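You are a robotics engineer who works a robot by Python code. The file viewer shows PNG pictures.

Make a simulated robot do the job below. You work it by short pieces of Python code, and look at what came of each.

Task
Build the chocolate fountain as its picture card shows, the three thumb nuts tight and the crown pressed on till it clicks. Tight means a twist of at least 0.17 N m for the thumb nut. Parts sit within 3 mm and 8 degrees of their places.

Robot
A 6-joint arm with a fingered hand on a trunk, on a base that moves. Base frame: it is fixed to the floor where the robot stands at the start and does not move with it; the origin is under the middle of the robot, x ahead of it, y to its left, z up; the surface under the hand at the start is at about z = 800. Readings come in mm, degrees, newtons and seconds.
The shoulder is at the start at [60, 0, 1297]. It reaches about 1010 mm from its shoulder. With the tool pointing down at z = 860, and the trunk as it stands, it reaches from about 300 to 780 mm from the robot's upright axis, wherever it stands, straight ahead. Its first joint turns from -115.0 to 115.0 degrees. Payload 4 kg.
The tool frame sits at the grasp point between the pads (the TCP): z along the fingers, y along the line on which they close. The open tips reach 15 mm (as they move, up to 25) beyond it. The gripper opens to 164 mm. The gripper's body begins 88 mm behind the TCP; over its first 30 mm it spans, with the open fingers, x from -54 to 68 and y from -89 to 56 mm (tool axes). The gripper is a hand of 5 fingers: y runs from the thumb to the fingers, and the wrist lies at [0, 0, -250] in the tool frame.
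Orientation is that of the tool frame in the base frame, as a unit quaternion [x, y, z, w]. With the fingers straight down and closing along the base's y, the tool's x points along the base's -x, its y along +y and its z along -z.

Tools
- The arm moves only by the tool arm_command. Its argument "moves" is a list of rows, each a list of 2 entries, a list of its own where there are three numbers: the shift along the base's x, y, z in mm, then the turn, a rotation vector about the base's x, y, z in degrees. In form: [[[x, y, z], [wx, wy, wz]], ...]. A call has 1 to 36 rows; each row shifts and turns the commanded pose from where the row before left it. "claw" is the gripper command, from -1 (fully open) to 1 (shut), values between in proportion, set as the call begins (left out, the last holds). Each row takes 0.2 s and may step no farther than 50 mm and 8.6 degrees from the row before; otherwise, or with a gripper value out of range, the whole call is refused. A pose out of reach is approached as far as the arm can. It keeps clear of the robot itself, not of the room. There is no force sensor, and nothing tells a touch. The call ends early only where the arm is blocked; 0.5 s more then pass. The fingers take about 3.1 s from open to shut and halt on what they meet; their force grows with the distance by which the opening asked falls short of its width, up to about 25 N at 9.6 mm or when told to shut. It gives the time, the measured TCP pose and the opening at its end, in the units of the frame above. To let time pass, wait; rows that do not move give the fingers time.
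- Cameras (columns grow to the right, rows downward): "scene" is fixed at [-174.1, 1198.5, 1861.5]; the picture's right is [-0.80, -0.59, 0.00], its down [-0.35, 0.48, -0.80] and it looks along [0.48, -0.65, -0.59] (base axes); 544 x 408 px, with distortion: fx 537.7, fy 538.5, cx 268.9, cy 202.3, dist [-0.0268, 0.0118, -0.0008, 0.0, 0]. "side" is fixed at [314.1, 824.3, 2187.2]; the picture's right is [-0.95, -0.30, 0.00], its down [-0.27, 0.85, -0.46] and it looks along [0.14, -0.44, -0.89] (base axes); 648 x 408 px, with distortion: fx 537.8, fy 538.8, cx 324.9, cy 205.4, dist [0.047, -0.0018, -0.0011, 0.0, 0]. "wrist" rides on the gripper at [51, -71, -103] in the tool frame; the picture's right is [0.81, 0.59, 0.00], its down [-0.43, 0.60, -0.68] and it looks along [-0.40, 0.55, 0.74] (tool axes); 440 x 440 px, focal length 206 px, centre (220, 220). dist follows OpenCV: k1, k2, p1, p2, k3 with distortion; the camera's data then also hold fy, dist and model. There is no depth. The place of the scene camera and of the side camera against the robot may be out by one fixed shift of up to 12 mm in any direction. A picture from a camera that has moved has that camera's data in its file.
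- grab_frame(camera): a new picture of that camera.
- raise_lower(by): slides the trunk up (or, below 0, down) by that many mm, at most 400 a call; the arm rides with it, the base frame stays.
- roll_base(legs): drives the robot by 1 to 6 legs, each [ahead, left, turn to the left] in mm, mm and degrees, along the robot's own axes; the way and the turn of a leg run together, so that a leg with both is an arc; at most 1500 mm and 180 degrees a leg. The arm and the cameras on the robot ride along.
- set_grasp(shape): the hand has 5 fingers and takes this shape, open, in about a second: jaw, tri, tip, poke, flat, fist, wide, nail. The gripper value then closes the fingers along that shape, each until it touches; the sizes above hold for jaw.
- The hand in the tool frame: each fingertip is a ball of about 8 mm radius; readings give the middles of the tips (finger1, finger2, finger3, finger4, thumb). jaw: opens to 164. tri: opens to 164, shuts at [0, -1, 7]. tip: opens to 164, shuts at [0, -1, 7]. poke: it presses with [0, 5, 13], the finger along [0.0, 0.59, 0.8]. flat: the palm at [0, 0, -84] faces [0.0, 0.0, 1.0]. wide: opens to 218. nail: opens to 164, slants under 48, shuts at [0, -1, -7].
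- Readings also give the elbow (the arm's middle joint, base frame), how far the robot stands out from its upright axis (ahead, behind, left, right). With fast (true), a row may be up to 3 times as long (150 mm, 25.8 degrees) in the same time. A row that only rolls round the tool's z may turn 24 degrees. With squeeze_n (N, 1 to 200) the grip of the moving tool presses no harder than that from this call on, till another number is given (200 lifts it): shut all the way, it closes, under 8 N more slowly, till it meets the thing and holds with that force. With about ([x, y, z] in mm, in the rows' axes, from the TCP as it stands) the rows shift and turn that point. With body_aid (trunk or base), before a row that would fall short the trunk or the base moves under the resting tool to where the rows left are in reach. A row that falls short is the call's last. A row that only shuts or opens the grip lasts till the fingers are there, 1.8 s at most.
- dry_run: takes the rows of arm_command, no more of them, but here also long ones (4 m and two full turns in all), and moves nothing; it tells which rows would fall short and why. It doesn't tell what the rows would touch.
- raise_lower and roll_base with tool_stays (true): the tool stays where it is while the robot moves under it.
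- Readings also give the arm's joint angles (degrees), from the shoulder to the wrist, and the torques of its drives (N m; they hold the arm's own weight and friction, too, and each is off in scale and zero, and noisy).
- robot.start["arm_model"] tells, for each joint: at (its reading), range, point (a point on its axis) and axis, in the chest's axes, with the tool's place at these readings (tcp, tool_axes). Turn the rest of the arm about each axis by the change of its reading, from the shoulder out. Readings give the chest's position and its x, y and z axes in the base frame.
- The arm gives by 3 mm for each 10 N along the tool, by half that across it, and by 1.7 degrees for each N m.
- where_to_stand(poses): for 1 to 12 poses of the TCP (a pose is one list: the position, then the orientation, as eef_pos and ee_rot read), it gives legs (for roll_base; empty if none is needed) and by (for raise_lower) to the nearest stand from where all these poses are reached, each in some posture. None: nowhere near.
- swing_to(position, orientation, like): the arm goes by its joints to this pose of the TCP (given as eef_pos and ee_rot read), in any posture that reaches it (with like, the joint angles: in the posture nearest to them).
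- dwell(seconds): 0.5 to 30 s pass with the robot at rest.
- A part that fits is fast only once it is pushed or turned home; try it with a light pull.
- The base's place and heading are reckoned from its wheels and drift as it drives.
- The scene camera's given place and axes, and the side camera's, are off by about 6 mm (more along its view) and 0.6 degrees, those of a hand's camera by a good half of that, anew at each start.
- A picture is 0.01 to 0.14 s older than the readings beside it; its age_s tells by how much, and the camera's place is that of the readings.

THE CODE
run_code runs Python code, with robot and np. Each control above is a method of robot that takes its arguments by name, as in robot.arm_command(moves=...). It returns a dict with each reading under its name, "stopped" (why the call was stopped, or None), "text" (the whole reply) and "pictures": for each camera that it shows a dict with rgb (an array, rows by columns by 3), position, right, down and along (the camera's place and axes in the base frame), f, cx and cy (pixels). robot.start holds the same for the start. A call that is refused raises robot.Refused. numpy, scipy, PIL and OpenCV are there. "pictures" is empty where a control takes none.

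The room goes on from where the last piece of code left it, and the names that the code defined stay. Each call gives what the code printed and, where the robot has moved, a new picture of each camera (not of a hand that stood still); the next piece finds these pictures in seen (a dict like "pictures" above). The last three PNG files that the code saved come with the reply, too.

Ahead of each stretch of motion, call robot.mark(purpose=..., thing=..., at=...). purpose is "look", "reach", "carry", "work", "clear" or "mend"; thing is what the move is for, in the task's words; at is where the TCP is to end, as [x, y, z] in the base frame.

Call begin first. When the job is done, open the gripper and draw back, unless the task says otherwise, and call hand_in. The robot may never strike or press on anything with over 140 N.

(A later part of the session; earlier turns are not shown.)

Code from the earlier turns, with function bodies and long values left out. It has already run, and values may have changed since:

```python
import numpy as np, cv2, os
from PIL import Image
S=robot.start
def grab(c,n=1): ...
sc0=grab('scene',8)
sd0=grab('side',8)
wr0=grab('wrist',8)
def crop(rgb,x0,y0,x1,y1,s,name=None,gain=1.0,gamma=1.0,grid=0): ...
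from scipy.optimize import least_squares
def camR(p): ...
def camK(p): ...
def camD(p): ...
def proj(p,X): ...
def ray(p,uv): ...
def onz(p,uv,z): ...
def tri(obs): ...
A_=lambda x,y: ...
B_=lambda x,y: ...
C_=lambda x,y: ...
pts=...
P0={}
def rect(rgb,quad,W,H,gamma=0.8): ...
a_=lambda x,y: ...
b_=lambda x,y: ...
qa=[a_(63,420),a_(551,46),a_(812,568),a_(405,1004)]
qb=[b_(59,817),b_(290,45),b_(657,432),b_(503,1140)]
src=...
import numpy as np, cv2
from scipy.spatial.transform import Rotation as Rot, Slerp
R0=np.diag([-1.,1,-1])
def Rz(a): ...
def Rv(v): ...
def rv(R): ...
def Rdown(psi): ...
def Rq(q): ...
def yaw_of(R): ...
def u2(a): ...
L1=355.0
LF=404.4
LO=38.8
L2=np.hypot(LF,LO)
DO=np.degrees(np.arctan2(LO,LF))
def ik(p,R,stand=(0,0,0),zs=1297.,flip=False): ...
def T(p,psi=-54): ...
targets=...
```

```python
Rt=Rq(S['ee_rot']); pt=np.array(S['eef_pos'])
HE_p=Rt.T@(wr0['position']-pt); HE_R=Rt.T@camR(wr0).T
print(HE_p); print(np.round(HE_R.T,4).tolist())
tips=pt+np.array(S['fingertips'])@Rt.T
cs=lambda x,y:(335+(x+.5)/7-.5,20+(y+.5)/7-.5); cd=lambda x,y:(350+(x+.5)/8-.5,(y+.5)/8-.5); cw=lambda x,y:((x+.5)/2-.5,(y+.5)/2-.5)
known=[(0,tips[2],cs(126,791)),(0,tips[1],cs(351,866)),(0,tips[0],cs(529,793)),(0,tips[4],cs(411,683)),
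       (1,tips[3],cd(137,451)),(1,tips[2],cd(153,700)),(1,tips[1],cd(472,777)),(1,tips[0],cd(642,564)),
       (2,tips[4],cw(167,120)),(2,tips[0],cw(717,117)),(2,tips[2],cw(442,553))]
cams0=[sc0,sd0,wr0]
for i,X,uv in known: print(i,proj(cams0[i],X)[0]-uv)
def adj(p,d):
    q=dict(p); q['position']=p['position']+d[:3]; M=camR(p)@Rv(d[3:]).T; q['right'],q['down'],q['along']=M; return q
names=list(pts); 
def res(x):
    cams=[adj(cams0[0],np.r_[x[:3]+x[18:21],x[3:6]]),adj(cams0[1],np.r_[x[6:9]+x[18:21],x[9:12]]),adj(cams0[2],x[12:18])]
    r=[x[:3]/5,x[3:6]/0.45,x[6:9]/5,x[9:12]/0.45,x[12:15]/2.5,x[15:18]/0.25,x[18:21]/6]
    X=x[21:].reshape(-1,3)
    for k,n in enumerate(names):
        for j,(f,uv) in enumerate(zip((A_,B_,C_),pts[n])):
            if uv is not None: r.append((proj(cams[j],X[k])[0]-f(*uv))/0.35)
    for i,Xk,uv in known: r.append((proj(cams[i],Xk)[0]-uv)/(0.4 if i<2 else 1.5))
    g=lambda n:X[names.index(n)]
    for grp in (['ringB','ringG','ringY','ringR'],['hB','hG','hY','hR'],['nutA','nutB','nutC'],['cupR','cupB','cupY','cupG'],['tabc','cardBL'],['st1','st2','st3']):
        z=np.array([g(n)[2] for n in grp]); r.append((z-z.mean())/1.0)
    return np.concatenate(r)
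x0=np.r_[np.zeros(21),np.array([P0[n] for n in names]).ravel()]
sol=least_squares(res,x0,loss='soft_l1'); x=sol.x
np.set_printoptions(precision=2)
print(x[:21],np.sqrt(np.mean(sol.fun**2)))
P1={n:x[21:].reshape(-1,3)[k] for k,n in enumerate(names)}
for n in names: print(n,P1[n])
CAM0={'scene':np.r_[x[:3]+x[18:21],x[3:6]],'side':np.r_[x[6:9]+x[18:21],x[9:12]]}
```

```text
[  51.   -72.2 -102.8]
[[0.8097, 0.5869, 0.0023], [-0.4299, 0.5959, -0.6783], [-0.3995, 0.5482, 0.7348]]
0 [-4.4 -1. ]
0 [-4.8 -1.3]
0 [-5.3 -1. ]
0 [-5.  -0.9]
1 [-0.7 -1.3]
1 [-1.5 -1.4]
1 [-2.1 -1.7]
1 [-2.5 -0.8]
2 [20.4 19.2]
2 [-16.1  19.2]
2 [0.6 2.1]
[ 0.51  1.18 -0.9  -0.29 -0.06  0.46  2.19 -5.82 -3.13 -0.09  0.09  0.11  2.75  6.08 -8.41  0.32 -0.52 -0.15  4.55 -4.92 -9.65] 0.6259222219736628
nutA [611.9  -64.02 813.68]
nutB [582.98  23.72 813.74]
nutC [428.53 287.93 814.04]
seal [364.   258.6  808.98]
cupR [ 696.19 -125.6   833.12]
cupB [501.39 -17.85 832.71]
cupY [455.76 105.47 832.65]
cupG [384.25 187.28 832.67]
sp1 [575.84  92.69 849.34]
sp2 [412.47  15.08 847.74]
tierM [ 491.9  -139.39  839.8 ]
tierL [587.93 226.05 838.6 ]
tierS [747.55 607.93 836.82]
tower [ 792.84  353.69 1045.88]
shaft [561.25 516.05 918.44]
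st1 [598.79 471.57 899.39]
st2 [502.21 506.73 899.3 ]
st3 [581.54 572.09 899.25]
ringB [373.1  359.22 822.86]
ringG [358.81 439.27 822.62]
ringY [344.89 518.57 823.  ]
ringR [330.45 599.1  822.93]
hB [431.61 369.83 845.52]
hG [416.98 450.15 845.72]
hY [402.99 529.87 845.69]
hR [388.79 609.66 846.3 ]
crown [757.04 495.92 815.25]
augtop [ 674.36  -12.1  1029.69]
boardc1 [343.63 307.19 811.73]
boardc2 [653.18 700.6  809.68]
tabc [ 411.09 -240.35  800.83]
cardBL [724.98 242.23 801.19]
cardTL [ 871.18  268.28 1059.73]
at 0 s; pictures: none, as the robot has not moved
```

```python
src=r'''
import pickle
LOG=[]; VIEWS=[]
def claw_for(w): return float(np.clip(1-2*w/164.,-1,1))
def curve(wps,blend=40.):
    P=[np.array(w[0],float) for w in wps]; Rs=Rot.from_matrix([w[1] for w in wps])
    n=len(P); sl=Slerp(np.arange(n),Rs); out=[]
    def pos(s):
        i=min(int(s),n-2); return P[i]+(P[i+1]-P[i])*(s-i)
    L=[max(np.linalg.norm(P[i+1]-P[i]),1e-6) for i in range(n-1)]
    ss=np.linspace(0,n-1,200*(n-1)+1); Q=np.array([pos(s) for s in ss])
    for i in range(1,n-1):
        b=wps[i][2] if len(wps[i])>2 else blend
        if b<=0: continue
        a0=min(b/L[i-1],0.5); a1=min(b/L[i],0.5)
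        m=(ss>=i-a0)&(ss<=i+a1); t=np.where(ss[m]<i,0.5*(ss[m]-i+a0)/a0,0.5+0.5*(ss[m]-i)/a1)[:,None]
        Q[m]=(1-t)**2*pos(i-a0)+2*t*(1-t)*P[i]+t**2*pos(i+a1)
    return Q,sl(ss)
def plan(wps,v=38.,w=7.5,blend=40.,ramp=2,start=None,endramp=None):
    st=start if start is not None else (CMD['p'],CMD['R'])
    Q,RR=curve([st]+list(wps),blend)
    c=np.r_[0,np.cumsum(np.maximum(np.linalg.norm(np.diff(Q,axis=0),axis=1)/v,np.degrees((RR[1:]*RR[:-1].inv()).magnitude())/w)+1e-9)]
    er=ramp if endramp is None else endramp
    N=max(1,int(np.ceil(c[-1]-1e-4)))
    while True:
        k=np.arange(N); sp=np.minimum(1,np.minimum((k+1)/(ramp+1),(N-k)/(er+1)))
        if sp.sum()>=c[-1]-1e-4: break
        N+=1
    s=np.cumsum(sp)/sp.sum()*c[-1]
    ps=np.stack([np.interp(s,c,Q[:,j]) for j in range(3)],1)
    Rs=Slerp(c,RR)(np.clip(s,0,c[-1])).as_matrix()
    return list(zip(ps,Rs))
def rows_of(poses,start=None):
    p,R=start if start is not None else (CMD['p'],CMD['R']); rows=[]
    for q,Rn in poses:
        rows.append([np.round(q-p,4).tolist(),np.round(rv(Rn@R.T),5).tolist()]); p,R=q,Rn
    return rows
def note_reading(r):
    global LAST
    LAST=r
    LOG.append({k:v for k,v in r.items() if k not in('pictures','text')}|{'cmd_p':CMD['p'].copy(),'cmd_R':CMD['R'].copy()})
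def show(r,tips=True):
    R=Rq(r['ee_rot'])
    print(f"t={r['t']} pos={r['eef_pos']} d={np.round(np.array(r['eef_pos'])-CMD['p'],1).tolist()} dR={np.round(rv(R@CMD['R'].T),2).tolist()} yaw={yaw_of(R):.1f} w={r['grip_width']} q={r['joint angles']} tq={r['joint torques']} zs={r['chest position'][2]}", ('STOPPED '+str(r['stopped'])) if r['stopped'] else '')
    if tips: print('   tips',r['fingertips'])
def send(poses,claw=None,quiet=False,tips=False,**kw):
    rows=rows_of(poses); r=None
    for i in range(0,len(rows),36):
        a=dict(moves=rows[i:i+36],**kw)
        if claw is not None: a['claw']=claw
        r=robot.arm_command(**a)
        CMD['p'],CMD['R']=poses[min(i+36,len(poses))-1][0].copy(),poses[min(i+36,len(poses))-1][1].copy()
        note_reading(r)
        if r['stopped']:
            print(r['text']); break
    if not quiet: show(r,tips)
    if r['stopped']: raise RuntimeError('stopped: '+str(r['stopped']))
    return r
def go(wps,claw=None,v=38.,w=7.5,blend=40.,ramp=2,endramp=None,hold=0,**kw):
    poses=plan(wps,v,w,blend,ramp,endramp=endramp); poses+= [poses[-1]]*hold
    return send(poses,claw,**kw)
def grip(claw,n=1,**kw):
    kw.setdefault('tips',True)
    return send([(CMD['p'],CMD['R'])]*n,claw,**kw)
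def dry(wps,**kw):
    poses=plan(wps,**kw); r=robot.dry_run(moves=rows_of(poses)[:36]); print(len(poses),r['text'])
def snap(tag,cams=('wrist','scene','side'),n=6):
    v={'tag':tag,'r':LOG[-1],'stand':STAND_ID}
    for c in cams: v[c]=grab(c,n)
    VIEWS.append(v); return v
def mark(purpose,thing,at): robot.mark(purpose=purpose,thing=thing,at=[round(float(a),1) for a in at])
def V(*a): return np.array(a,float)
'''
open('mot.py','w').write(src); exec(src)
CMD={'p':np.array(S['eef_pos'],float),'R':R0.copy()}; STAND_ID=0
note_reading(S); VIEWS.append({'tag':'start','r':LOG[-1],'stand':0,'wrist':wr0,'scene':sc0,'side':sd0})
wp=[(V(501,-18,935),Rdown(-8),30),(V(501,-18,890),Rdown(-8))]
dry(wp)
mark('reach','blue cup',[501,-18,833])
r=go(wp,claw=claw_for(80),tips=True)
print(r['text'])
v=snap('cupB_hover')
crop(v['wrist']['rgb'],0,0,440,440,2,'a.png',gamma=0.7,grid=40)
```

```text
9 every row is in reach
fingertips at the last pose, as now bent (base frame): [[412.0, -34.0, 884.0], [457.0, 61.0, 884.0], [562.0, 46.0, 884.0], [580.0, -58.0, 884.0], [487.0, -108.0, 884.0]]
t=2.9 pos=[500.3, -17.6, 890.4] d=[-0.7, 0.4, 0.4] dR=[0.11, -0.01, 0.2] yaw=-7.8 w=80.2 q=[2.6, 45.7, 0.0, 116.8, 0.5, 17.4, -85.2] tq=[1.05, -20.85, 0.72, -4.07, 0.03, 0.01, -0.05] zs=1296.9 
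   tips [[45.9, -14.6, 5.7], [28.0, 38.0, 5.8], [-28.6, 38.7, 5.5], [-46.2, -14.5, 6.7], [-0.3, -48.7, 7.2]]
t: 2.9
eef_pos: [500.3, -17.6, 890.4]
ee_rot: [0.068, 0.998, 0.001, 0.0]
grip_width: 80.2
shape: jaw
fingertips: [[45.9, -14.6, 5.7], [28.0, 38.0, 5.8], [-28.6, 38.7, 5.5], [-46.2, -14.5, 6.7], [-0.3, -48.7, 7.2]]
joint angles: [2.6, 45.7, 0.0, 116.8, 0.5, 17.4, -85.2]
joint torques: [1.05, -20.85, 0.72, -4.07, 0.03, 0.01, -0.05]
elbow: [338.3, -12.0, 1515.5]
joints allow a turn about the tool's z of: [250.0, -90.0]
trunk travel left (down, up): [-825.0, 165.0]
robot x, y, heading: [-0.6, -2.8, -0.2]
stands out: [578.0, 308.0, 308.0, 308.0]
chest position: [2.7, 0.6, 1296.9]
chest axes: [[1.0, 0.0, -0.0016], [0.0, 1.0, -0.0008], [0.0016, 0.0008, 1.0]]
at 3 s; pictures: scene, wrist, side, a.png
```

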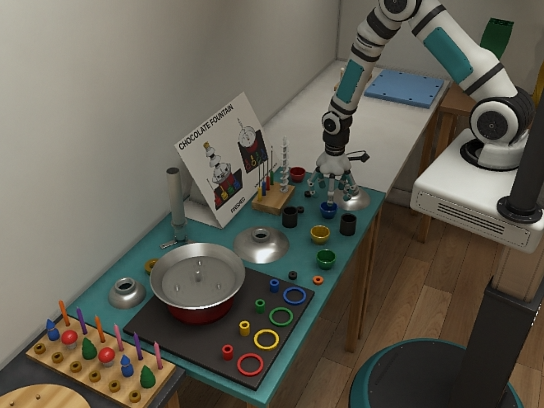

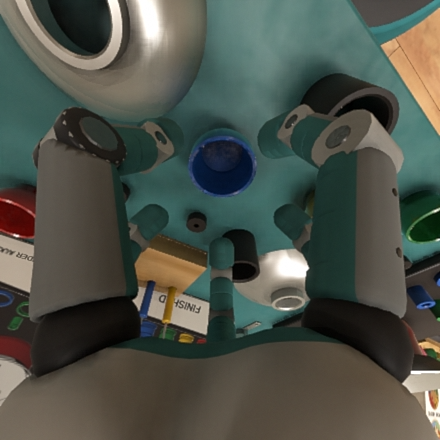

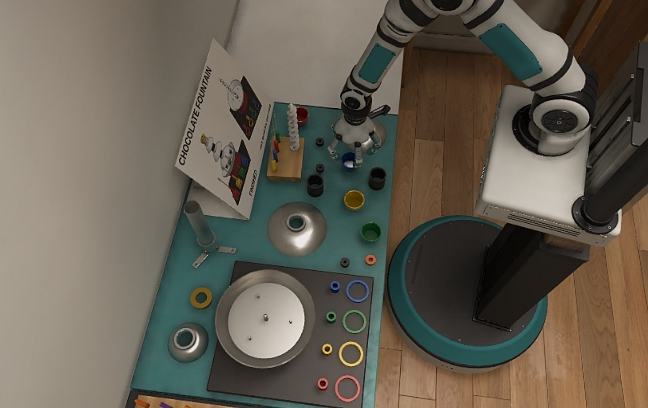

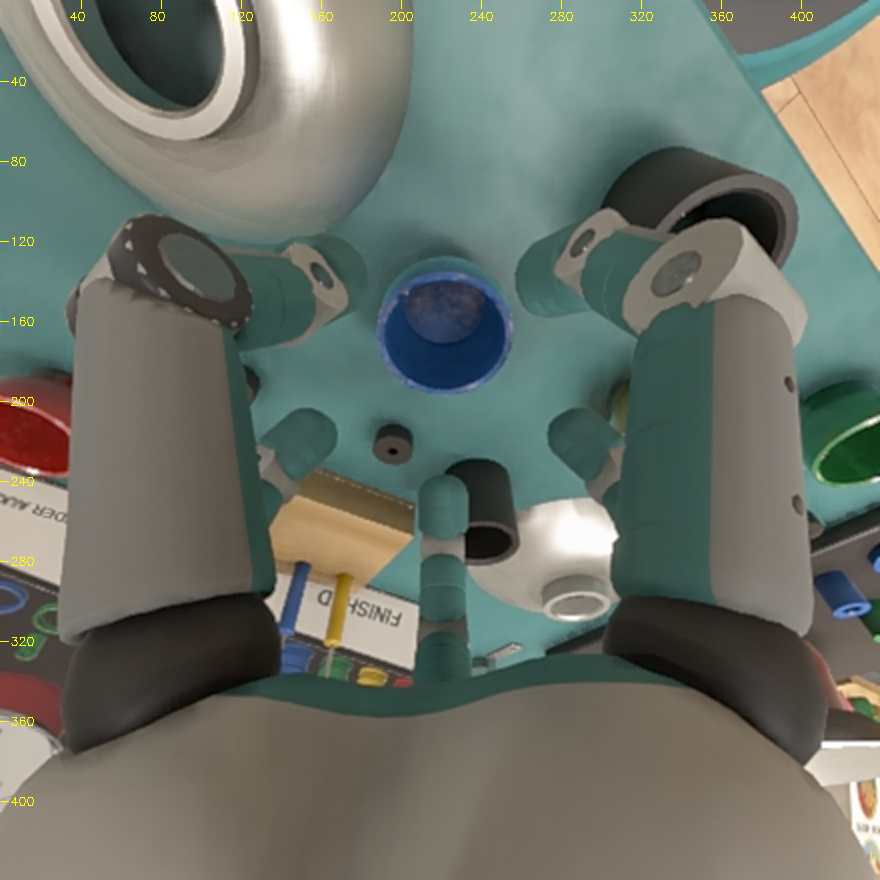

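```python
crop(v['scene']['rgb'],285,115,385,235,8,'a.png',gamma=0.75,grid=10)
crop(v['side']['rgb'],305,85,405,205,8,'b.png',gamma=0.75,grid=10)
r=v['r']; Rt=Rq(r['ee_rot']); pt=np.array(r['eef_pos']); w=v['wrist']
print(Rt.T@(w['position']-pt), rv((Rt.T@camR(w).T)@HE_R.T))
```

```text
[  50.66  -72.94 -102.34] [0.07 0.1  0.1 ]
at 3 s; pictures: a.png, b.png
```

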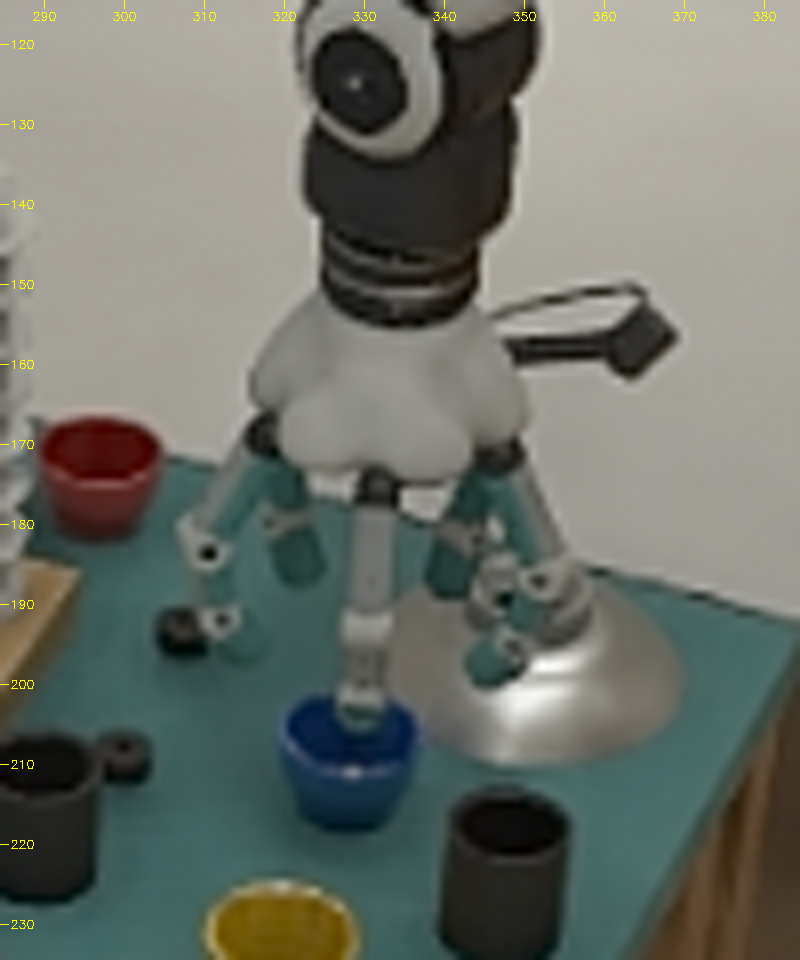

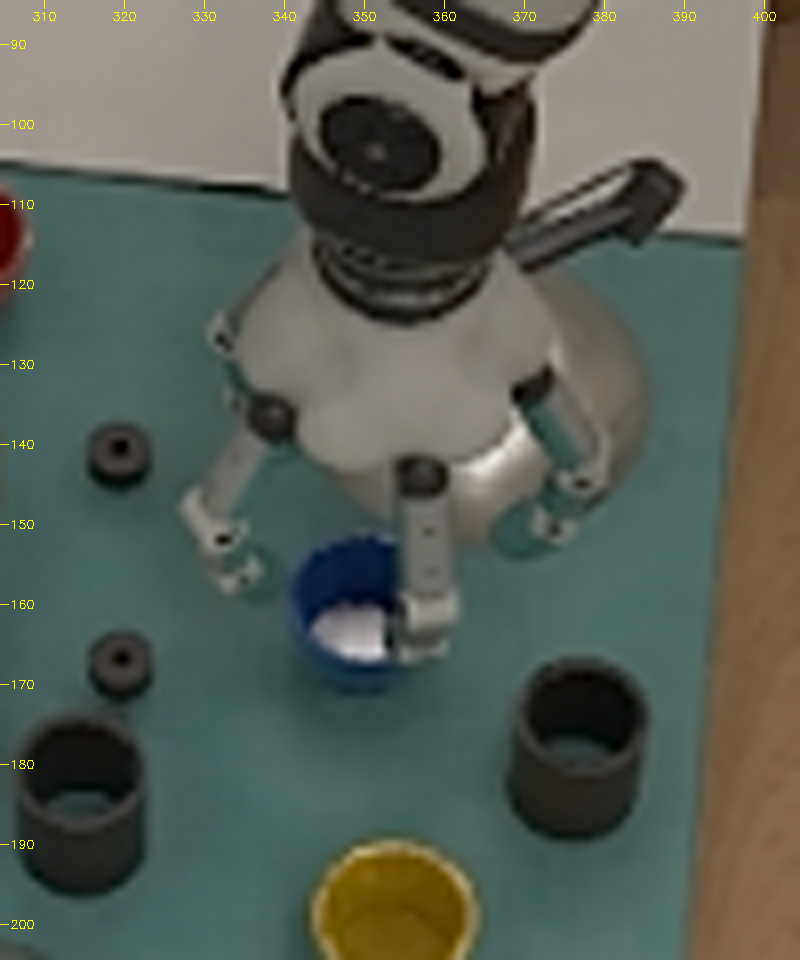

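```python
scA=adj(sc0,CAM0['scene']); sdA=adj(sd0,CAM0['side'])
def in_plane(cam,uv,r,alpha,off):
    Rt=Rq(r['ee_rot']); pt=np.array(r['eef_pos'])
    o=Rt.T@(cam['position']-pt); d=Rt.T@ray(cam,uv)[0]
    e=u2(alpha); n=u2(alpha+90); s=np.sign(n@o)*off
    X=o+d*((s-n@o)/(n@d)); return np.array([e@X,X[2]])
c2=lambda x,y:(285+(x+.5)/8-.5,115+(y+.5)/8-.5)
for uv,off in [((243,579),5),((181,689),9),((148,758),9),((126,791),0)]: print(in_plane(scA,cs(*uv),VIEWS[0]['r'],126,off))
for uv,off in [((263,435),5),((208,552),9),((221,620),9),((240,643),0)]: print(in_plane(scA,c2(*uv),VIEWS[1]['r'],126,off))
d0=x[12:18]; 
HEp=HE_p+R0.T@d0[:3]; 
def wcam0(v):
    r=v['r']; Rt=Rq(r['ee_rot']); w=v['wrist']; return adj(w,np.r_[Rt@R0.T@d0[:3],Rt@R0.T@d0[3:]])
for vi,L in [(0,[((165,252),270),((185,131),270),((724,250),-18),((698,131),-18)]),(1,[((190,267),270),((322,276),270),((676,273),-18),((582,243),-18)])]:
    for uv,a in L: print(vi,a,in_plane(wcam0(VIEWS[vi]),cw(*uv),VIEWS[vi]['r'],a,9.5))
w1=wcam0(VIEWS[1])
print(onz(w1,cw(445,332),833), onz(w1,cw(378,330),833),onz(w1,cw(513,330),833))
```

```text
[ 49.26 -88.72]
[ 74.53 -43.55]
[ 86.58 -12.78]
[90.79  7.12]
[ 47.28 -90.36]
[ 66.88 -42.3 ]
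[ 60.14 -10.09]
[49.53  8.21]
0 270 [ 71.88 -41.07]
0 270 [ 83. -13.]
0 -18 [ 72.19 -40.99]
0 -18 [ 82.75 -11.8 ]
1 270 [ 69.93 -39.67]
1 270 [ 55.02 -11.93]
1 -18 [ 67.14 -36.01]
1 -18 [59.99 -5.29]
[499.99 -17.62 833.  ] [518.81 -36.93 833.  ] [479.69   0.66 833.  ]
at 3 s; pictures: none, as the robot has not moved
```

```python
go([(V(500.5,-18,829),Rdown(-8))],v=25)
v=snap('cupB_down',cams=('wrist',))
r=grip(1,squeeze_n=8)
v=snap('cupB_grip')
crop(v['wrist']['rgb'],70,70,370,370,3,'a.png',gamma=0.7,grid=20)
```

```text
t=4.4 pos=[499.2, -18.9, 829.6] d=[-1.3, -0.9, 0.6] dR=[0.11, -0.01, 0.2] yaw=-7.8 w=80.2 q=[2.6, 55.0, 0.0, 112.4, 0.7, 12.5, -85.5] tq=[0.53, -21.55, 0.36, -3.05, -0.12, -0.09, 0.06] zs=1296.9 
t=6.1 pos=[499.4, -18.9, 829.3] d=[-1.1, -0.9, 0.3] dR=[0.11, -0.01, 0.2] yaw=-7.8 w=52.3 q=[2.6, 55.1, 0.0, 112.4, 0.7, 12.5, -85.5] tq=[1.13, -21.19, 0.89, -3.04, -0.09, -0.05, 0.08] zs=1296.8 
   tips [[32.8, -9.6, 5.9], [20.4, 28.4, 6.3], [-20.3, 27.9, 7.3], [-32.5, -9.8, 5.8], [0.2, -33.1, 5.8]]
at 6 s; pictures: scene, wrist, side, a.png
```

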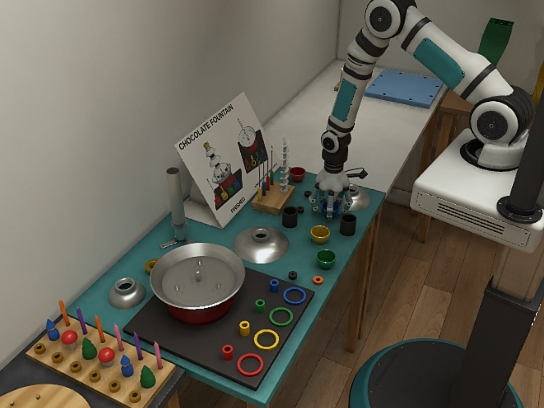

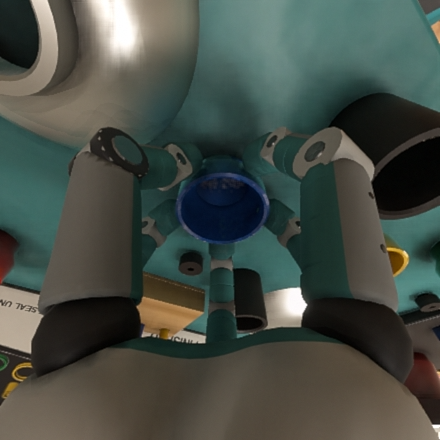

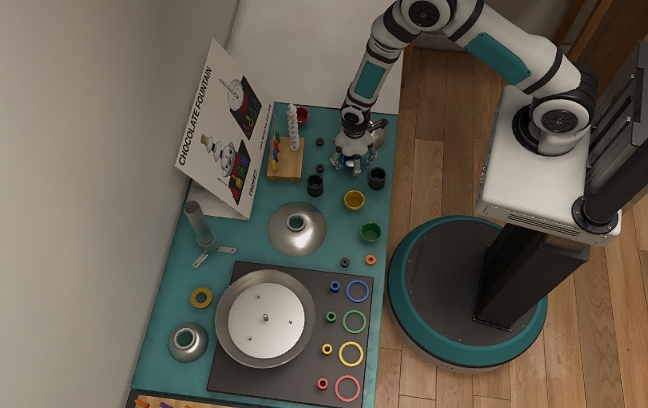

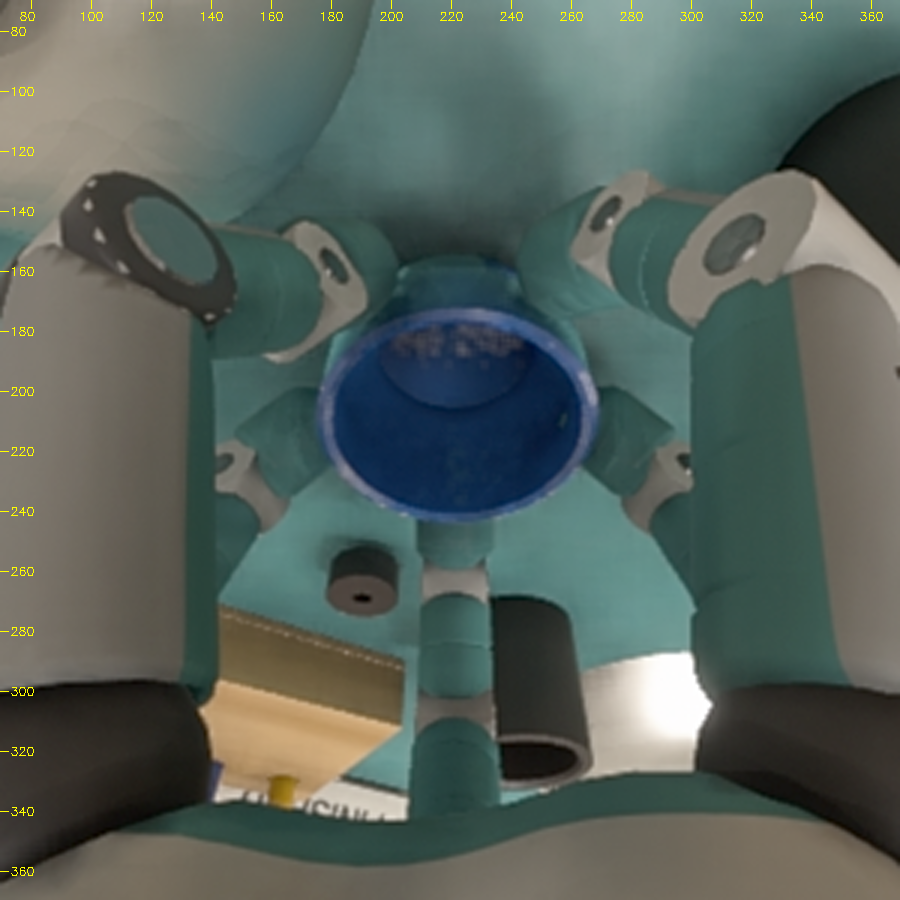

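```python
mark('carry','blue cup',[372,359,838])
r=go([(V(500.5,-18,900),Rdown(-8),40),(V(372,359,900),Rdown(-8),30),(V(372,359,872),Rdown(-8))],tips=True)
v=snap('ringB_hover')
crop(v['wrist']['rgb'],0,0,440,440,2,'a.png',gamma=0.7,grid=40)
```

```text
t=9.6 pos=[370.5, 358.0, 871.0] d=[-1.5, -1.0, -1.0] dR=[0.23, -0.02, 0.09] yaw=-7.9 w=52.3 q=[-49.0, 50.6, 0.0, 109.5, 0.2, 19.7, -33.3] tq=[0.98, -21.89, 0.56, -4.84, 0.1, -0.06, -0.02] zs=1296.0 
   tips [[32.8, -9.6, 5.9], [20.4, 28.4, 6.3], [-20.3, 27.9, 7.3], [-32.5, -9.8, 5.8], [0.2, -33.1, 5.8]]
at 10 s; pictures: scene, wrist, side, a.png
```

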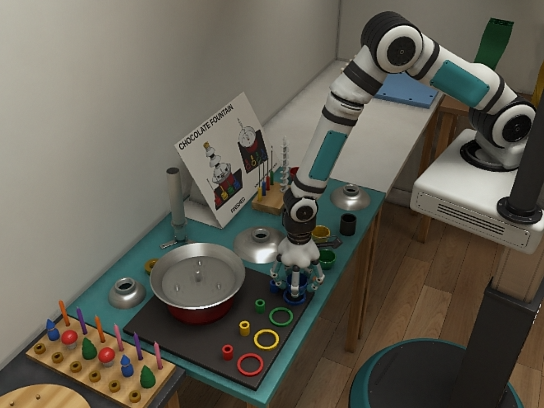

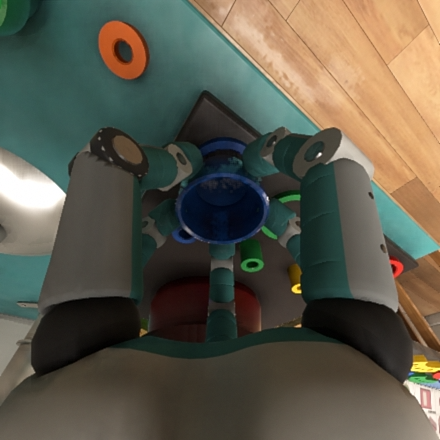

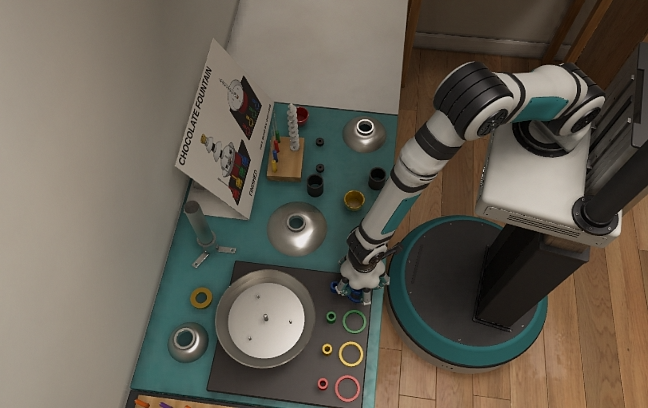

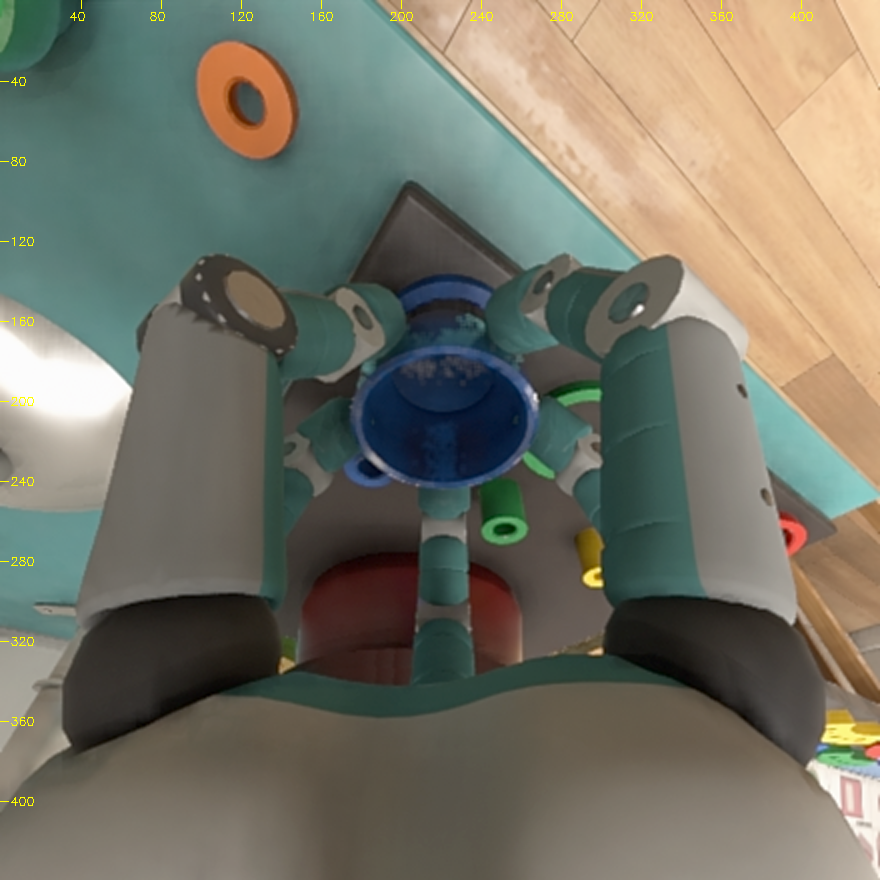

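```python
for vv in VIEWS:
    r=vv['r']; Rt=Rq(r['ee_rot']); pt=np.array(r['eef_pos']); w=vv['wrist']
    Rc=camR(w).T@HE_R.T
    print(vv['tag'],Rt.T@(w['position']-pt), rv((Rt.T@camR(w).T)@HE_R.T),'| cam-derived vs cmd', r['cmd_R'].T@(w['position']-r['cmd_p']), rv(Rc@r['cmd_R'].T))
src=r'''
from scipy.ndimage import map_coordinates, gaussian_filter
import scipy.sparse as sp, scipy.sparse.linalg as spl
PAR={}; PRI={}; OBJ={}; OBS={}
def par(n,v,s=None,force=False):
    if n not in PAR or force: PAR[n]=float(v); PRI[n]=(float(v),s if s is not None else 5.)
    return n
def ev(e,P):
    if isinstance(e,str): return P[e]
    if isinstance(e,tuple): return sum(ev(a,P) for a in e)
    return e
def deps(e):
    if isinstance(e,str): return [e]
    if isinstance(e,(tuple,list)): return [d for a in e for d in deps(a)]
    return []
def rvm(v):
    return cv2.Rodrigues(np.radians(np.array(v,float)))[0]
def add_obj(name,pos,prof,edges,sils=(),v0=0,v1=10**6,parent='world',tilt=None,sig=4.,own=True,cams=('wrist','scene','side')):
    pp=[par(f'{name}.{a}',p,sig,force=True) if not isinstance(p,(str,tuple)) else p for a,p in zip('xyz',pos)]
    tt=[0.,0.] if tilt is None else [par(f'{name}.{a}',0,tilt,force=True) for a in 'ab']
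    OBJ[name]=dict(name=name,pos=pp,tilt=tt,prof=prof,edges=list(edges),sils=list(sils),v0=v0,v1=v1,parent=parent,cams=cams)
    for k in [k for k in OBS if k[2]==name]: del OBS[k]
def view_params(i):
    return [par(f'v{i}.{a}',0,s) for a,s in zip('xyzabc',(VS_P,)*3+(VS_R,)*3)]
VS_P=0.45; VS_R=0.12
def stand_params(s):
    return [f's{s}.{a}' for a in 'xyc'] if s>0 else []
def stand_T(s,P):
    if s==0: return np.eye(3),np.zeros(3)
    Rs=rvm([0,0,P[f's{s}.c']]); c=V(550,300,0); return Rs,c-Rs@c+V(P[f's{s}.x'],P[f's{s}.y'],0)
def tool_nom(i):
    v=VIEWS[i]
    if 'nom' not in v:
        r=v['r']; Rt=Rq(r['ee_rot']); pt=np.array(r['eef_pos'],float)
        if 'wrist' in v:
            w=v['wrist']; Rc=camR(w).T@HE_R0.T; pc=w['position']-Rc@HE_p0
            Rt=Rv(0.5*rv(Rc@Rt.T))@Rt; pt=0.5*(pt+pc)
        v['nom']=(Rt,pt)
    return v['nom']
def tool_pose(i,P=None):
    P=P or PAR; Rt,pt=tool_nom(i); d=[P[n] for n in view_params(i)]
    Rs,ts=stand_T(VIEWS[i]['stand'],P)
    Rt=rvm(d[3:])@Rt; return Rs@Rt,Rs@(pt+d[:3])+ts
HEN=['he.'+a for a in 'xyzabcf']
def cam_params(i,c):
    if c=='wrist': return view_params(i)+HEN+stand_params(VIEWS[i]['stand'])
    return [f'{c}.{a}' for a in 'xyzabcf']
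BASECAM={}
def cam(i,c,P=None):
    P=P or PAR
    if c=='wrist':
        Rt,pt=tool_pose(i,P); d=[P[n] for n in HEN]
        M=(Rt@HE_R0@rvm(d[3:6])).T; f=206.3*(1+d[6]/100)
        return dict(o=pt+Rt@(HE_p0+HE_R0@d[:3]),M=M,fx=f,fy=f,cx=219.5,cy=219.5,D=None,W=440,H=440)
    b=BASECAM[c]; d=[P[f'{c}.{a}'] for a in 'xyzabcf']; s=1+d[6]/100
    return dict(o=b['o']+d[:3],M=b['M']@rvm(d[3:6]).T,fx=b['fx']*s,fy=b['fy']*s,cx=b['cx'],cy=b['cy'],D=b['D'],W=b['W'],H=b['H'])
def pj(C,X):
    Xc=(np.atleast_2d(X)-C['o'])@C['M'].T; z=np.maximum(Xc[:,2],1e-3); x=Xc[:,0]/z; y=Xc[:,1]/z
    if C['D'] is not None:
        k1,k2,p1,p2,k3=C['D']; r2=x*x+y*y; d=1+k1*r2+k2*r2*r2
        x,y=x*d+2*p1*x*y+p2*(r2+2*x*x),y*d+p1*(r2+2*y*y)+2*p2*x*y
    return np.stack([C['fx']*x+C['cx'],C['fy']*y+C['cy']],1)
def rays(C,uv):
    uv=np.array(uv,float).reshape(-1,2); n=(uv-[C['cx'],C['cy']])/[C['fx'],C['fy']]
    if C['D'] is not None: n=cv2.undistortPoints(n.reshape(-1,1,2),np.eye(3),C['D']).reshape(-1,2)
    d=np.c_[n,np.ones(len(n))]@C['M']; return d/np.linalg.norm(d,axis=1,keepdims=True)
def at_z(C,uv,z):
    d=rays(C,uv); X=C['o']+d*((z-C['o'][2])/d[:,2:3]); return X[0] if len(X)==1 else X
def tri2(obs):
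    A=np.zeros((3,3)); b=np.zeros(3)
    for C,uv in obs:
        d=rays(C,uv)[0]; M=np.eye(3)-np.outer(d,d); M=M*(C['fx']/ (1400 if C['D'] is not None else 200))**2; A+=M; b+=M@C['o']
    X=np.linalg.solve(A,b); return X,[(pj(C,X)[0]-uv).round(1).tolist() for C,uv in obs]
def obj_pose(o,i,P=None):
    P=P or PAR; p=np.array([ev(e,P) for e in o['pos']]); t=[ev(e,P) for e in o['tilt']]
    R=rvm([t[0],t[1],0]) if (t[0] or t[1]) else np.eye(3)
    if o['parent']=='tool':
        Rt,pt=tool_pose(i,P); Rb=o.get('Rb',R0); return Rt@Rb@R,pt+Rt@Rb@p
    return R,p
def obj_params(o,i):
    n=deps(o['pos'])+deps(o['tilt'])+deps(o['prof'])
    if o['parent']=='tool': n+=view_params(i)+stand_params(VIEWS[i]['stand'])
    return n
def prof_of(o,P=None):
    P=P or PAR; return np.array([[ev(r,P),ev(z,P)] for r,z in o['prof']])
def alive(i): return [o for o in OBJ.values() if o['v0']<=i<o['v1']]
def cast(C,uv,i):
    d0=rays(C,uv); N=len(d0); T=np.full(N,1e9); ID=np.full(N,-1); F=np.full(N,-1)
    for k,o in enumerate(alive(i)):
        R,p=obj_pose(o,i); O=R.T@(C['o']-p); pr=prof_of(o); d=d0@R
        cz=(pr[:,1].min()+pr[:,1].max())/2; rb=np.hypot(pr[:,0].max(),pr[:,1].max()-cz)+1; oc=V(0,0,cz)-O
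        m=np.where((oc@oc-(d@oc)**2<rb*rb))[0]
        if not len(m): continue
        d=d[m]
        for j in range(len(pr)):
            (r0,z0),(r1,z1)=pr[j],pr[(j+1)%len(pr)]
            if r0<1e-6 and r1<1e-6: continue
            with np.errstate(all='ignore'):
                if abs(z1-z0)<1e-6:
                    t=(z0-O[2])/d[:,2]; rr=np.hypot(O[0]+t*d[:,0],O[1]+t*d[:,1]); t=np.where((rr>=min(r0,r1))&(rr<=max(r0,r1))&(t>0),t,1e9)
                else:
                    s=(r1-r0)/(z1-z0); a0=r0+s*(O[2]-z0); a1=s*d[:,2]
                    A=d[:,0]**2+d[:,1]**2-a1*a1; B=O[0]*d[:,0]+O[1]*d[:,1]-a0*a1; Cq=O[0]**2+O[1]**2-a0*a0
                    D=np.sqrt(B*B-A*Cq); t=np.full(len(d),1e9)
                    for tt in ((-B-D)/A,(-B+D)/A):
                        z=O[2]+tt*d[:,2]; t=np.where((z>=min(z0,z1))&(z<=max(z0,z1))&(tt>0)&(tt<t),tt,t)
            b=t<T[m]; mm=m[b]; T[mm]=t[b]; ID[mm]=k; F[mm]=k*100+j
    return T,ID,F
FA=[-18,54,126,198,270]
def finger_chain(tip,k):
    a=FA[k]; K=47*u2(a)+V(0,0,-89); tip=np.array(tip,float)
    e=u2(a); rt=tip@e; side=tip-rt*e-V(0,0,tip[2]); zt=tip[2]
    if rt>=48: rp=np.interp(rt,[48,65,90,121],[68,73,72,85]); rd=np.interp(rt,[48,65,90,121],[58,70,84,108])
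    else: rp=np.interp(rt,[8,20,34,48],[42,52,61,68]); rd=np.interp(rt,[8,20,34,48],[20,31,45,58])
    return [K,rp*e+0.5*side+V(0,0,-38+0.3*(zt-7)),rd*e+0.8*side+V(0,0,-10+0.8*(zt-7)),tip]
def hand_balls(tips,step=4.):
    B=[]
    for k,t in enumerate(tips):
        ch=finger_chain(t,k)
        for a,b,r0,r1 in zip(ch[:-1],ch[1:],(11,11.5,11),(12,11,8.5)):
            n=int(np.linalg.norm(b-a)/step)+2
            for s in np.linspace(0,1,n): B.append(np.r_[a+(b-a)*s,r0+(r1-r0)*s])
    return np.array(B)
def body_balls():
    B=[[*(38*u2(a)[:2]),-102,19] for a in range(0,360,18)]+[[*(18*u2(a)[:2]),-104,20] for a in range(0,360,45)]+[[0,0,z,38] for z in range(-125,-180,-10)]+[[0,0,z,48] for z in range(-185,-270,-12)]
    B+=[[*(r*u2(-54)[:2]),-116,rr] for r,rr in ((50,12),(65,12),(80,14),(95,19))]
    return np.array(B,float)
def hand_depth(i,c,C):
    v=VIEWS[i]; r=v['r']; Rt,pt=tool_pose(i); B=hand_balls(r['fingertips']); Z=np.full((C['H'],C['W']),1e9,np.float32)
    if c!='wrist': B=np.r_[B,body_balls()]
    B[:,:3]=B[:,:3]@Rt.T+pt
    if c!='wrist':
        Rs,ts=stand_T(v['stand'],PAR); W=pt-250*Rt[:,2]; E=Rs@np.array(r['elbow'])+ts; Sh=Rs@(np.array(r['chest position'])+60*np.array(r['chest axes'][0]))+ts
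        B=np.r_[B,[np.r_[W+(E-W)*s,62+25*s] for s in np.linspace(0,1,12)],[np.r_[E+(Sh-E)*s,90] for s in np.linspace(0,1,8)],[np.r_[Sh+V(dx,dy,-150),70] for dx in(-100,0,50) for dy in (-110,-40,40,110)]]
    dist=np.linalg.norm(B[:,:3]-C['o'],axis=1)
    th=np.linspace(0,2*np.pi,20,endpoint=False)
    for j in np.argsort(-dist):
        d=(B[j,:3]-C['o'])/dist[j]; rr=B[j,3]+1.0
        if rr>=dist[j]*0.95 or d@C['M'][2]<0.1: continue
        a=np.cross(d,[0.3,0.5,0.81]); a/=np.linalg.norm(a); b=np.cross(d,a); ta=rr/np.sqrt(dist[j]**2-rr*rr)
        q=pj(C,C['o']+100*(d+ta*(np.outer(np.cos(th),a)+np.outer(np.sin(th),b))))
        cv2.fillConvexPoly(Z,np.clip(q,-3000,3000).round().astype(np.int32),float(dist[j]-B[j,3]*0.3))
    if c=='wrist':
        cv2.fillPoly(Z,[np.int32([[0,375],[25,300],[135,290],[145,335],[200,338],[240,330],[298,322],[300,290],[405,295],[440,370],[440,440],[0,440]])],1.)
    return cv2.erode(Z,np.ones((3,3),np.uint8))
def pts_of(o,i,S,P=None):
    pr=prof_of(o,P); R,p=obj_pose(o,i,P); j=S[:,0].astype(int); s=S[:,1:2]; rz=pr[j]*(1-s)+pr[(j+1)%len(pr)]*s
    return np.c_[rz[:,0]*np.cos(S[:,2]),rz[:,0]*np.sin(S[:,2]),rz[:,1]]@R.T+p
def img_of(i,c):
    d=VIEWS[i][c]
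    if 'g' not in d: d['g']=np.sqrt(np.asarray(d.get('f32',d['rgb']),np.float32)/255)*255 if False else np.asarray(d.get('f32',d['rgb']),np.float32)
    return d['g']
def samples(o,i,C,dpx=2.5):
    pr=prof_of(o); R,p=obj_pose(o,i); O=R.T@(C['o']-p); S=[]; S2=[]
    if (p-C['o'])@C['M'][2]<20 and (p+R[:,2]*pr[:,1].max()-C['o'])@C['M'][2]<20: return None,None
    for j in o['edges']:
        dist=max(np.linalg.norm(O-V(0,0,pr[j,1])),40); n=int(np.clip(2*np.pi*pr[j,0]*C['fx']/dist/dpx,14,90))
        for t in np.linspace(0,2*np.pi,n,endpoint=False): S.append((j,0,t)); S2.append((j,0,t+0.01))
    for j in o['sils']:
        a,b=pr[j],pr[(j+1)%len(pr)]; sl=(b[0]-a[0])/(b[1]-a[1]); q=(a[0]+sl*(O[2]-a[1]))/np.hypot(O[0],O[1])
        if abs(q)>=1: continue
        L=np.linalg.norm(np.diff(pj(C,np.array([[0,0,a[1]],[0,0,b[1]]])@R.T+p),axis=0)); n=int(np.clip(L/dpx,0,40))
        for sg in (1,-1):
            t=np.arctan2(O[1],O[0])+sg*np.arccos(q)
            for s in (np.arange(n)+0.5)/max(n,1): S.append((j,s,t)); S2.append((j,s+0.01,t))
    return (np.array(S),np.array(S2)) if S else (None,None)
def measure(i,c,rng=3.,names=None,thr=5.):
    C=cam(i,c); G=img_of(i,c); Z=hand_depth(i,c,C); al=alive(i); ex=VIEWS[i].get('ex_'+c,[])
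    for k,o in enumerate(al):
        if (names is not None and o['name'] not in names) or c not in o['cams'] or o['name'] in VIEWS[i].get('skip_'+c,()): continue
        OBS.pop((i,c,o['name']),None)
        S,S2=samples(o,i,C)
        if S is None: continue
        X=pts_of(o,i,S); u=pj(C,X); t=pj(C,pts_of(o,i,S2))-u; n=np.c_[t[:,1],-t[:,0]]/(np.linalg.norm(t,axis=1,keepdims=True)+1e-12)
        ok=(u[:,0]>4)&(u[:,0]<C['W']-5)&(u[:,1]>4)&(u[:,1]<C['H']-5)&((X-C['o'])@C['M'][2]>20)
        for x0,y0,x1,y1 in ex: ok&=~((u[:,0]>x0)&(u[:,0]<x1)&(u[:,1]>y0)&(u[:,1]<y1))
        S,X,u,n=S[ok],X[ok],u[ok],n[ok]
        if len(S)<3: continue
        dist=np.linalg.norm(X-C['o'],axis=1); ui=u.round().astype(int); ok=Z[ui[:,1],ui[:,0]]>dist
        S,X,u,n,dist=S[ok],X[ok],u[ok],n[ok],dist[ok]
        if len(S)<3: continue
        offs=[-1.8,-0.15,0.15,1.8]; T,ID,F=cast(C,np.concatenate([u+a*n for a in offs]),i); T,ID,F=[a.reshape(4,-1) for a in (T,ID,F)]
        vis=(np.minimum(T[1],T[2])>dist-0.25*np.sqrt(dist)*0-3-dist*0.004)&((ID[1]==k)|(ID[2]==k))
        cont=(ID[1]!=ID[2])&(ID[0]==ID[1])&(ID[2]==ID[3]); crease=(F[1]!=F[2])&(F[0]==F[1])&(F[2]==F[3])
        ok=vis&(cont|crease); S,u,n=S[ok],u[ok],n[ok]
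        if len(S)<3: continue
        a=np.arange(-rng-0.75,rng+0.76,0.25); tg=np.c_[-n[:,1],n[:,0]]; pf=0
        for b in (-0.7,0,0.7):
            q=u[:,None]+a[None,:,None]*n[:,None]+b*tg[:,None]
            pf=pf+cv2.remap(G,q[...,0].astype(np.float32),q[...,1].astype(np.float32),cv2.INTER_CUBIC,borderMode=cv2.BORDER_REPLICATE)/3
        g=np.linalg.norm(pf[:,4:]-pf[:,:-4],axis=2); aa=a[2:-2]
        pk=np.zeros_like(g); pk[:,1:-1]=np.where((g[:,1:-1]>=g[:,:-2])&(g[:,1:-1]>g[:,2:]),g[:,1:-1],0)
        j=np.argmax(pk*np.exp(-0.5*(aa/(0.6*rng))**2),1); I=np.arange(len(j)); st=pk[I,j]; j=np.clip(j,1,g.shape[1]-2)
        den=g[I,j-1]-2*g[I,j]+g[I,j+1]; off=aa[j]+0.25*np.clip(0.5*(g[I,j-1]-g[I,j+1])/np.minimum(den,-1e-6),-1,1)
        ok=st>thr
        if ok.sum()>=3: OBS[(i,c,o['name'])]=dict(S=S[ok],m=(u+off[:,None]*n)[ok],n=n[ok],w=np.clip(st[ok]/20,0.3,1))
PTS=[]
def resid(key,P):
    i,c,name=key; ob=OBS[key]; return np.sum((pj(cam(i,c,P),pts_of(OBJ[name],i,ob['S'],P))-ob['m'])*ob['n'],1)
EXTRA={}; JC={}
def solve(keys=None,free=None,iters=3,cauchy=0.6,verbose=True,sig=0.35):
    keys=list(OBS) if keys is None else keys; blocks=[]
    for key in keys:
        i,c,name=key; ns=list(dict.fromkeys(cam_params(i,c)+obj_params(OBJ[name],i)))
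        ns=[n for n in ns if PRI[n][1]>0 and (free is None or free(n))]
        if not ns: continue
        r0=resid(key,PAR); J=np.zeros((len(r0),len(ns)))
        for a,n in enumerate(ns):
            PAR[n]+=0.01; J[:,a]=(resid(key,PAR)-r0)/0.01; PAR[n]-=0.01
        blocks.append((key,ns,r0,J,OBS[key]['w']/sig*min(1,np.sqrt(25/len(r0))),cauchy))
    for k,(ns,fn) in EXTRA.items():
        ns=[n for n in ns if PRI[n][1]>0 and (free is None or free(n))]
        if not ns: continue
        r0=np.atleast_1d(fn(PAR)); J=np.zeros((len(r0),len(ns)))
        for a,n in enumerate(ns):
            PAR[n]+=0.01; J[:,a]=(np.atleast_1d(fn(PAR))-r0)/0.01; PAR[n]-=0.01
        blocks.append((k,ns,r0,J,np.ones(len(r0)),3.))
    names=list(dict.fromkeys(n for b in blocks for n in b[1])); ix={n:a for a,n in enumerate(names)}
    if not names: return
    pw=np.array([1/PRI[n][1]**2 for n in names]); pd=np.array([PAR[n]-PRI[n][0] for n in names]); dx=np.zeros(len(names))
    for it in range(iters+2):
        H=np.diag(pw); g=pw*pd
        for key,ns,r0,J,w,cy in blocks:
            I=[ix[n] for n in ns]; r=r0+J@dx[I]; W=w*w/(1+(r/(cy*(2 if it==0 else 1)))**2)
            H[np.ix_(I,I)]+=J.T@(J*W[:,None]); g=g.copy(); g[I]+=J.T@(W*r0)
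        dx=-np.linalg.solve(H,g)
    for n in names: PAR[n]+=dx[ix[n]]
    sd=np.sqrt(np.diag(np.linalg.inv(H)))
    for n in names: SD[n]=sd[ix[n]]
    rr=np.concatenate([b[2]+b[3]@dx[[ix[n] for n in b[1]]] for b in blocks if b[0] in OBS] or [[0]])
    if verbose: print('n',len(rr),'median|r|',round(np.median(np.abs(rr)),3),'max step',names[np.argmax(np.abs(dx))],round(np.abs(dx).max(),2))
SD={}
def overlay(i,c,box=None,s=2,name='a.png',gamma=0.7,model=True,grid=20,names=None):
    C=cam(i,c); box=box or (0,0,C['W'],C['H']); a=crop(VIEWS[i][c]['rgb'],*box,s,gamma=gamma,grid=grid).copy()
    f=lambda u:tuple(np.round(((np.array(u)-box[:2]+0.5)*s-0.5)*16).astype(int).tolist())
    for o in alive(i):
        if names is not None and o['name'] not in names: continue
        key=(i,c,o['name'])
        if model:
            S,_=samples(o,i,C,dpx=2.)
            if S is not None:
                X=pts_of(o,i,S); u=pj(C,X); ok=(np.abs(u)<1500).all(1); X,u=X[ok],u[ok]
                if len(u):
                    T,_,_=cast(C,u,i)
                    for q in u[T>np.linalg.norm(X-C['o'],axis=1)-3]: cv2.circle(a,f(q),12,(255,0,255),-1,cv2.LINE_AA,4)
        if key in OBS:
            for q in OBS[key]['m']: cv2.circle(a,f(q),14,(255,255,0),-1,cv2.LINE_AA,4)
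    if name: Image.fromarray(a).save(name)
    return a
def pp(*pre):
    for p in pre: print(p,' '.join(f"{n[len(p):]}={PAR[n]:.2f}({SD.get(n,-1):.2f})" for n in PAR if n.startswith(p)))
'''
open('ba.py','w').write(src); exec(src)
HE_R0=HE_R.copy(); HE_p0=np.array([50.85,-72.4,-102.6])
for c,p in (('scene',sc0),('side',sd0)):
    BASECAM[c]=dict(o=p['position'],M=camR(p),fx=p['f'],fy=p['fy'],cx=p['cx'],cy=p['cy'],D=camD(p),W=p['rgb'].shape[1],H=p['rgb'].shape[0])
    for a,s_,v_ in zip('xyzabcf',(10,10,10,.5,.5,.5,.2),list(CAM0[c])+[0]): par(f'{c}.{a}',0,s_); PAR[f'{c}.{a}']=v_
for a,s_,v_ in zip('xyzabcf',(3,3,7,.35,.35,.35,0.5),list(camR(wr0)@d0[:3])+list(camR(wr0)@d0[3:])+[0]): par('he.'+a,0,s_); PAR['he.'+a]=v_
pp('he.')
```

```text
start [  50.97  -72.2  -102.8 ] [0. 0. 0.] | cam-derived vs cmd [  50.7  -72.1 -103. ] [-0.    0.23 -0.11]
cupB_hover [  50.66  -72.94 -102.34] [0.07 0.1  0.1 ] | cam-derived vs cmd [  51.13  -73.03 -102.6 ] [0.06 0.1  0.1 ]
cupB_down [  51.4   -71.93 -103.44] [-0.03  0.17  0.19] | cam-derived vs cmd [  52.29  -73.39 -103.9 ] [0.17 0.15 0.02]
cupB_grip [  51.4   -71.93 -103.44] [-0.03  0.18  0.18] | cam-derived vs cmd [  52.1   -73.36 -103.6 ] [0.17 0.17 0.02]
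ringB_hover [  52.05  -70.62 -104.07] [ 0.15  0.22 -0.01] | cam-derived vs cmd [  53.25  -72.32 -102.8 ] [0.11 0.22 0.1 ]
he. x=1.34(-1.00) y=-0.88(-1.00) z=10.61(-1.00) a=-0.57(-1.00) b=-0.27(-1.00) c=-0.04(-1.00) f=0.00(-1.00)
at 10 s; pictures: none, as the robot has not moved
```

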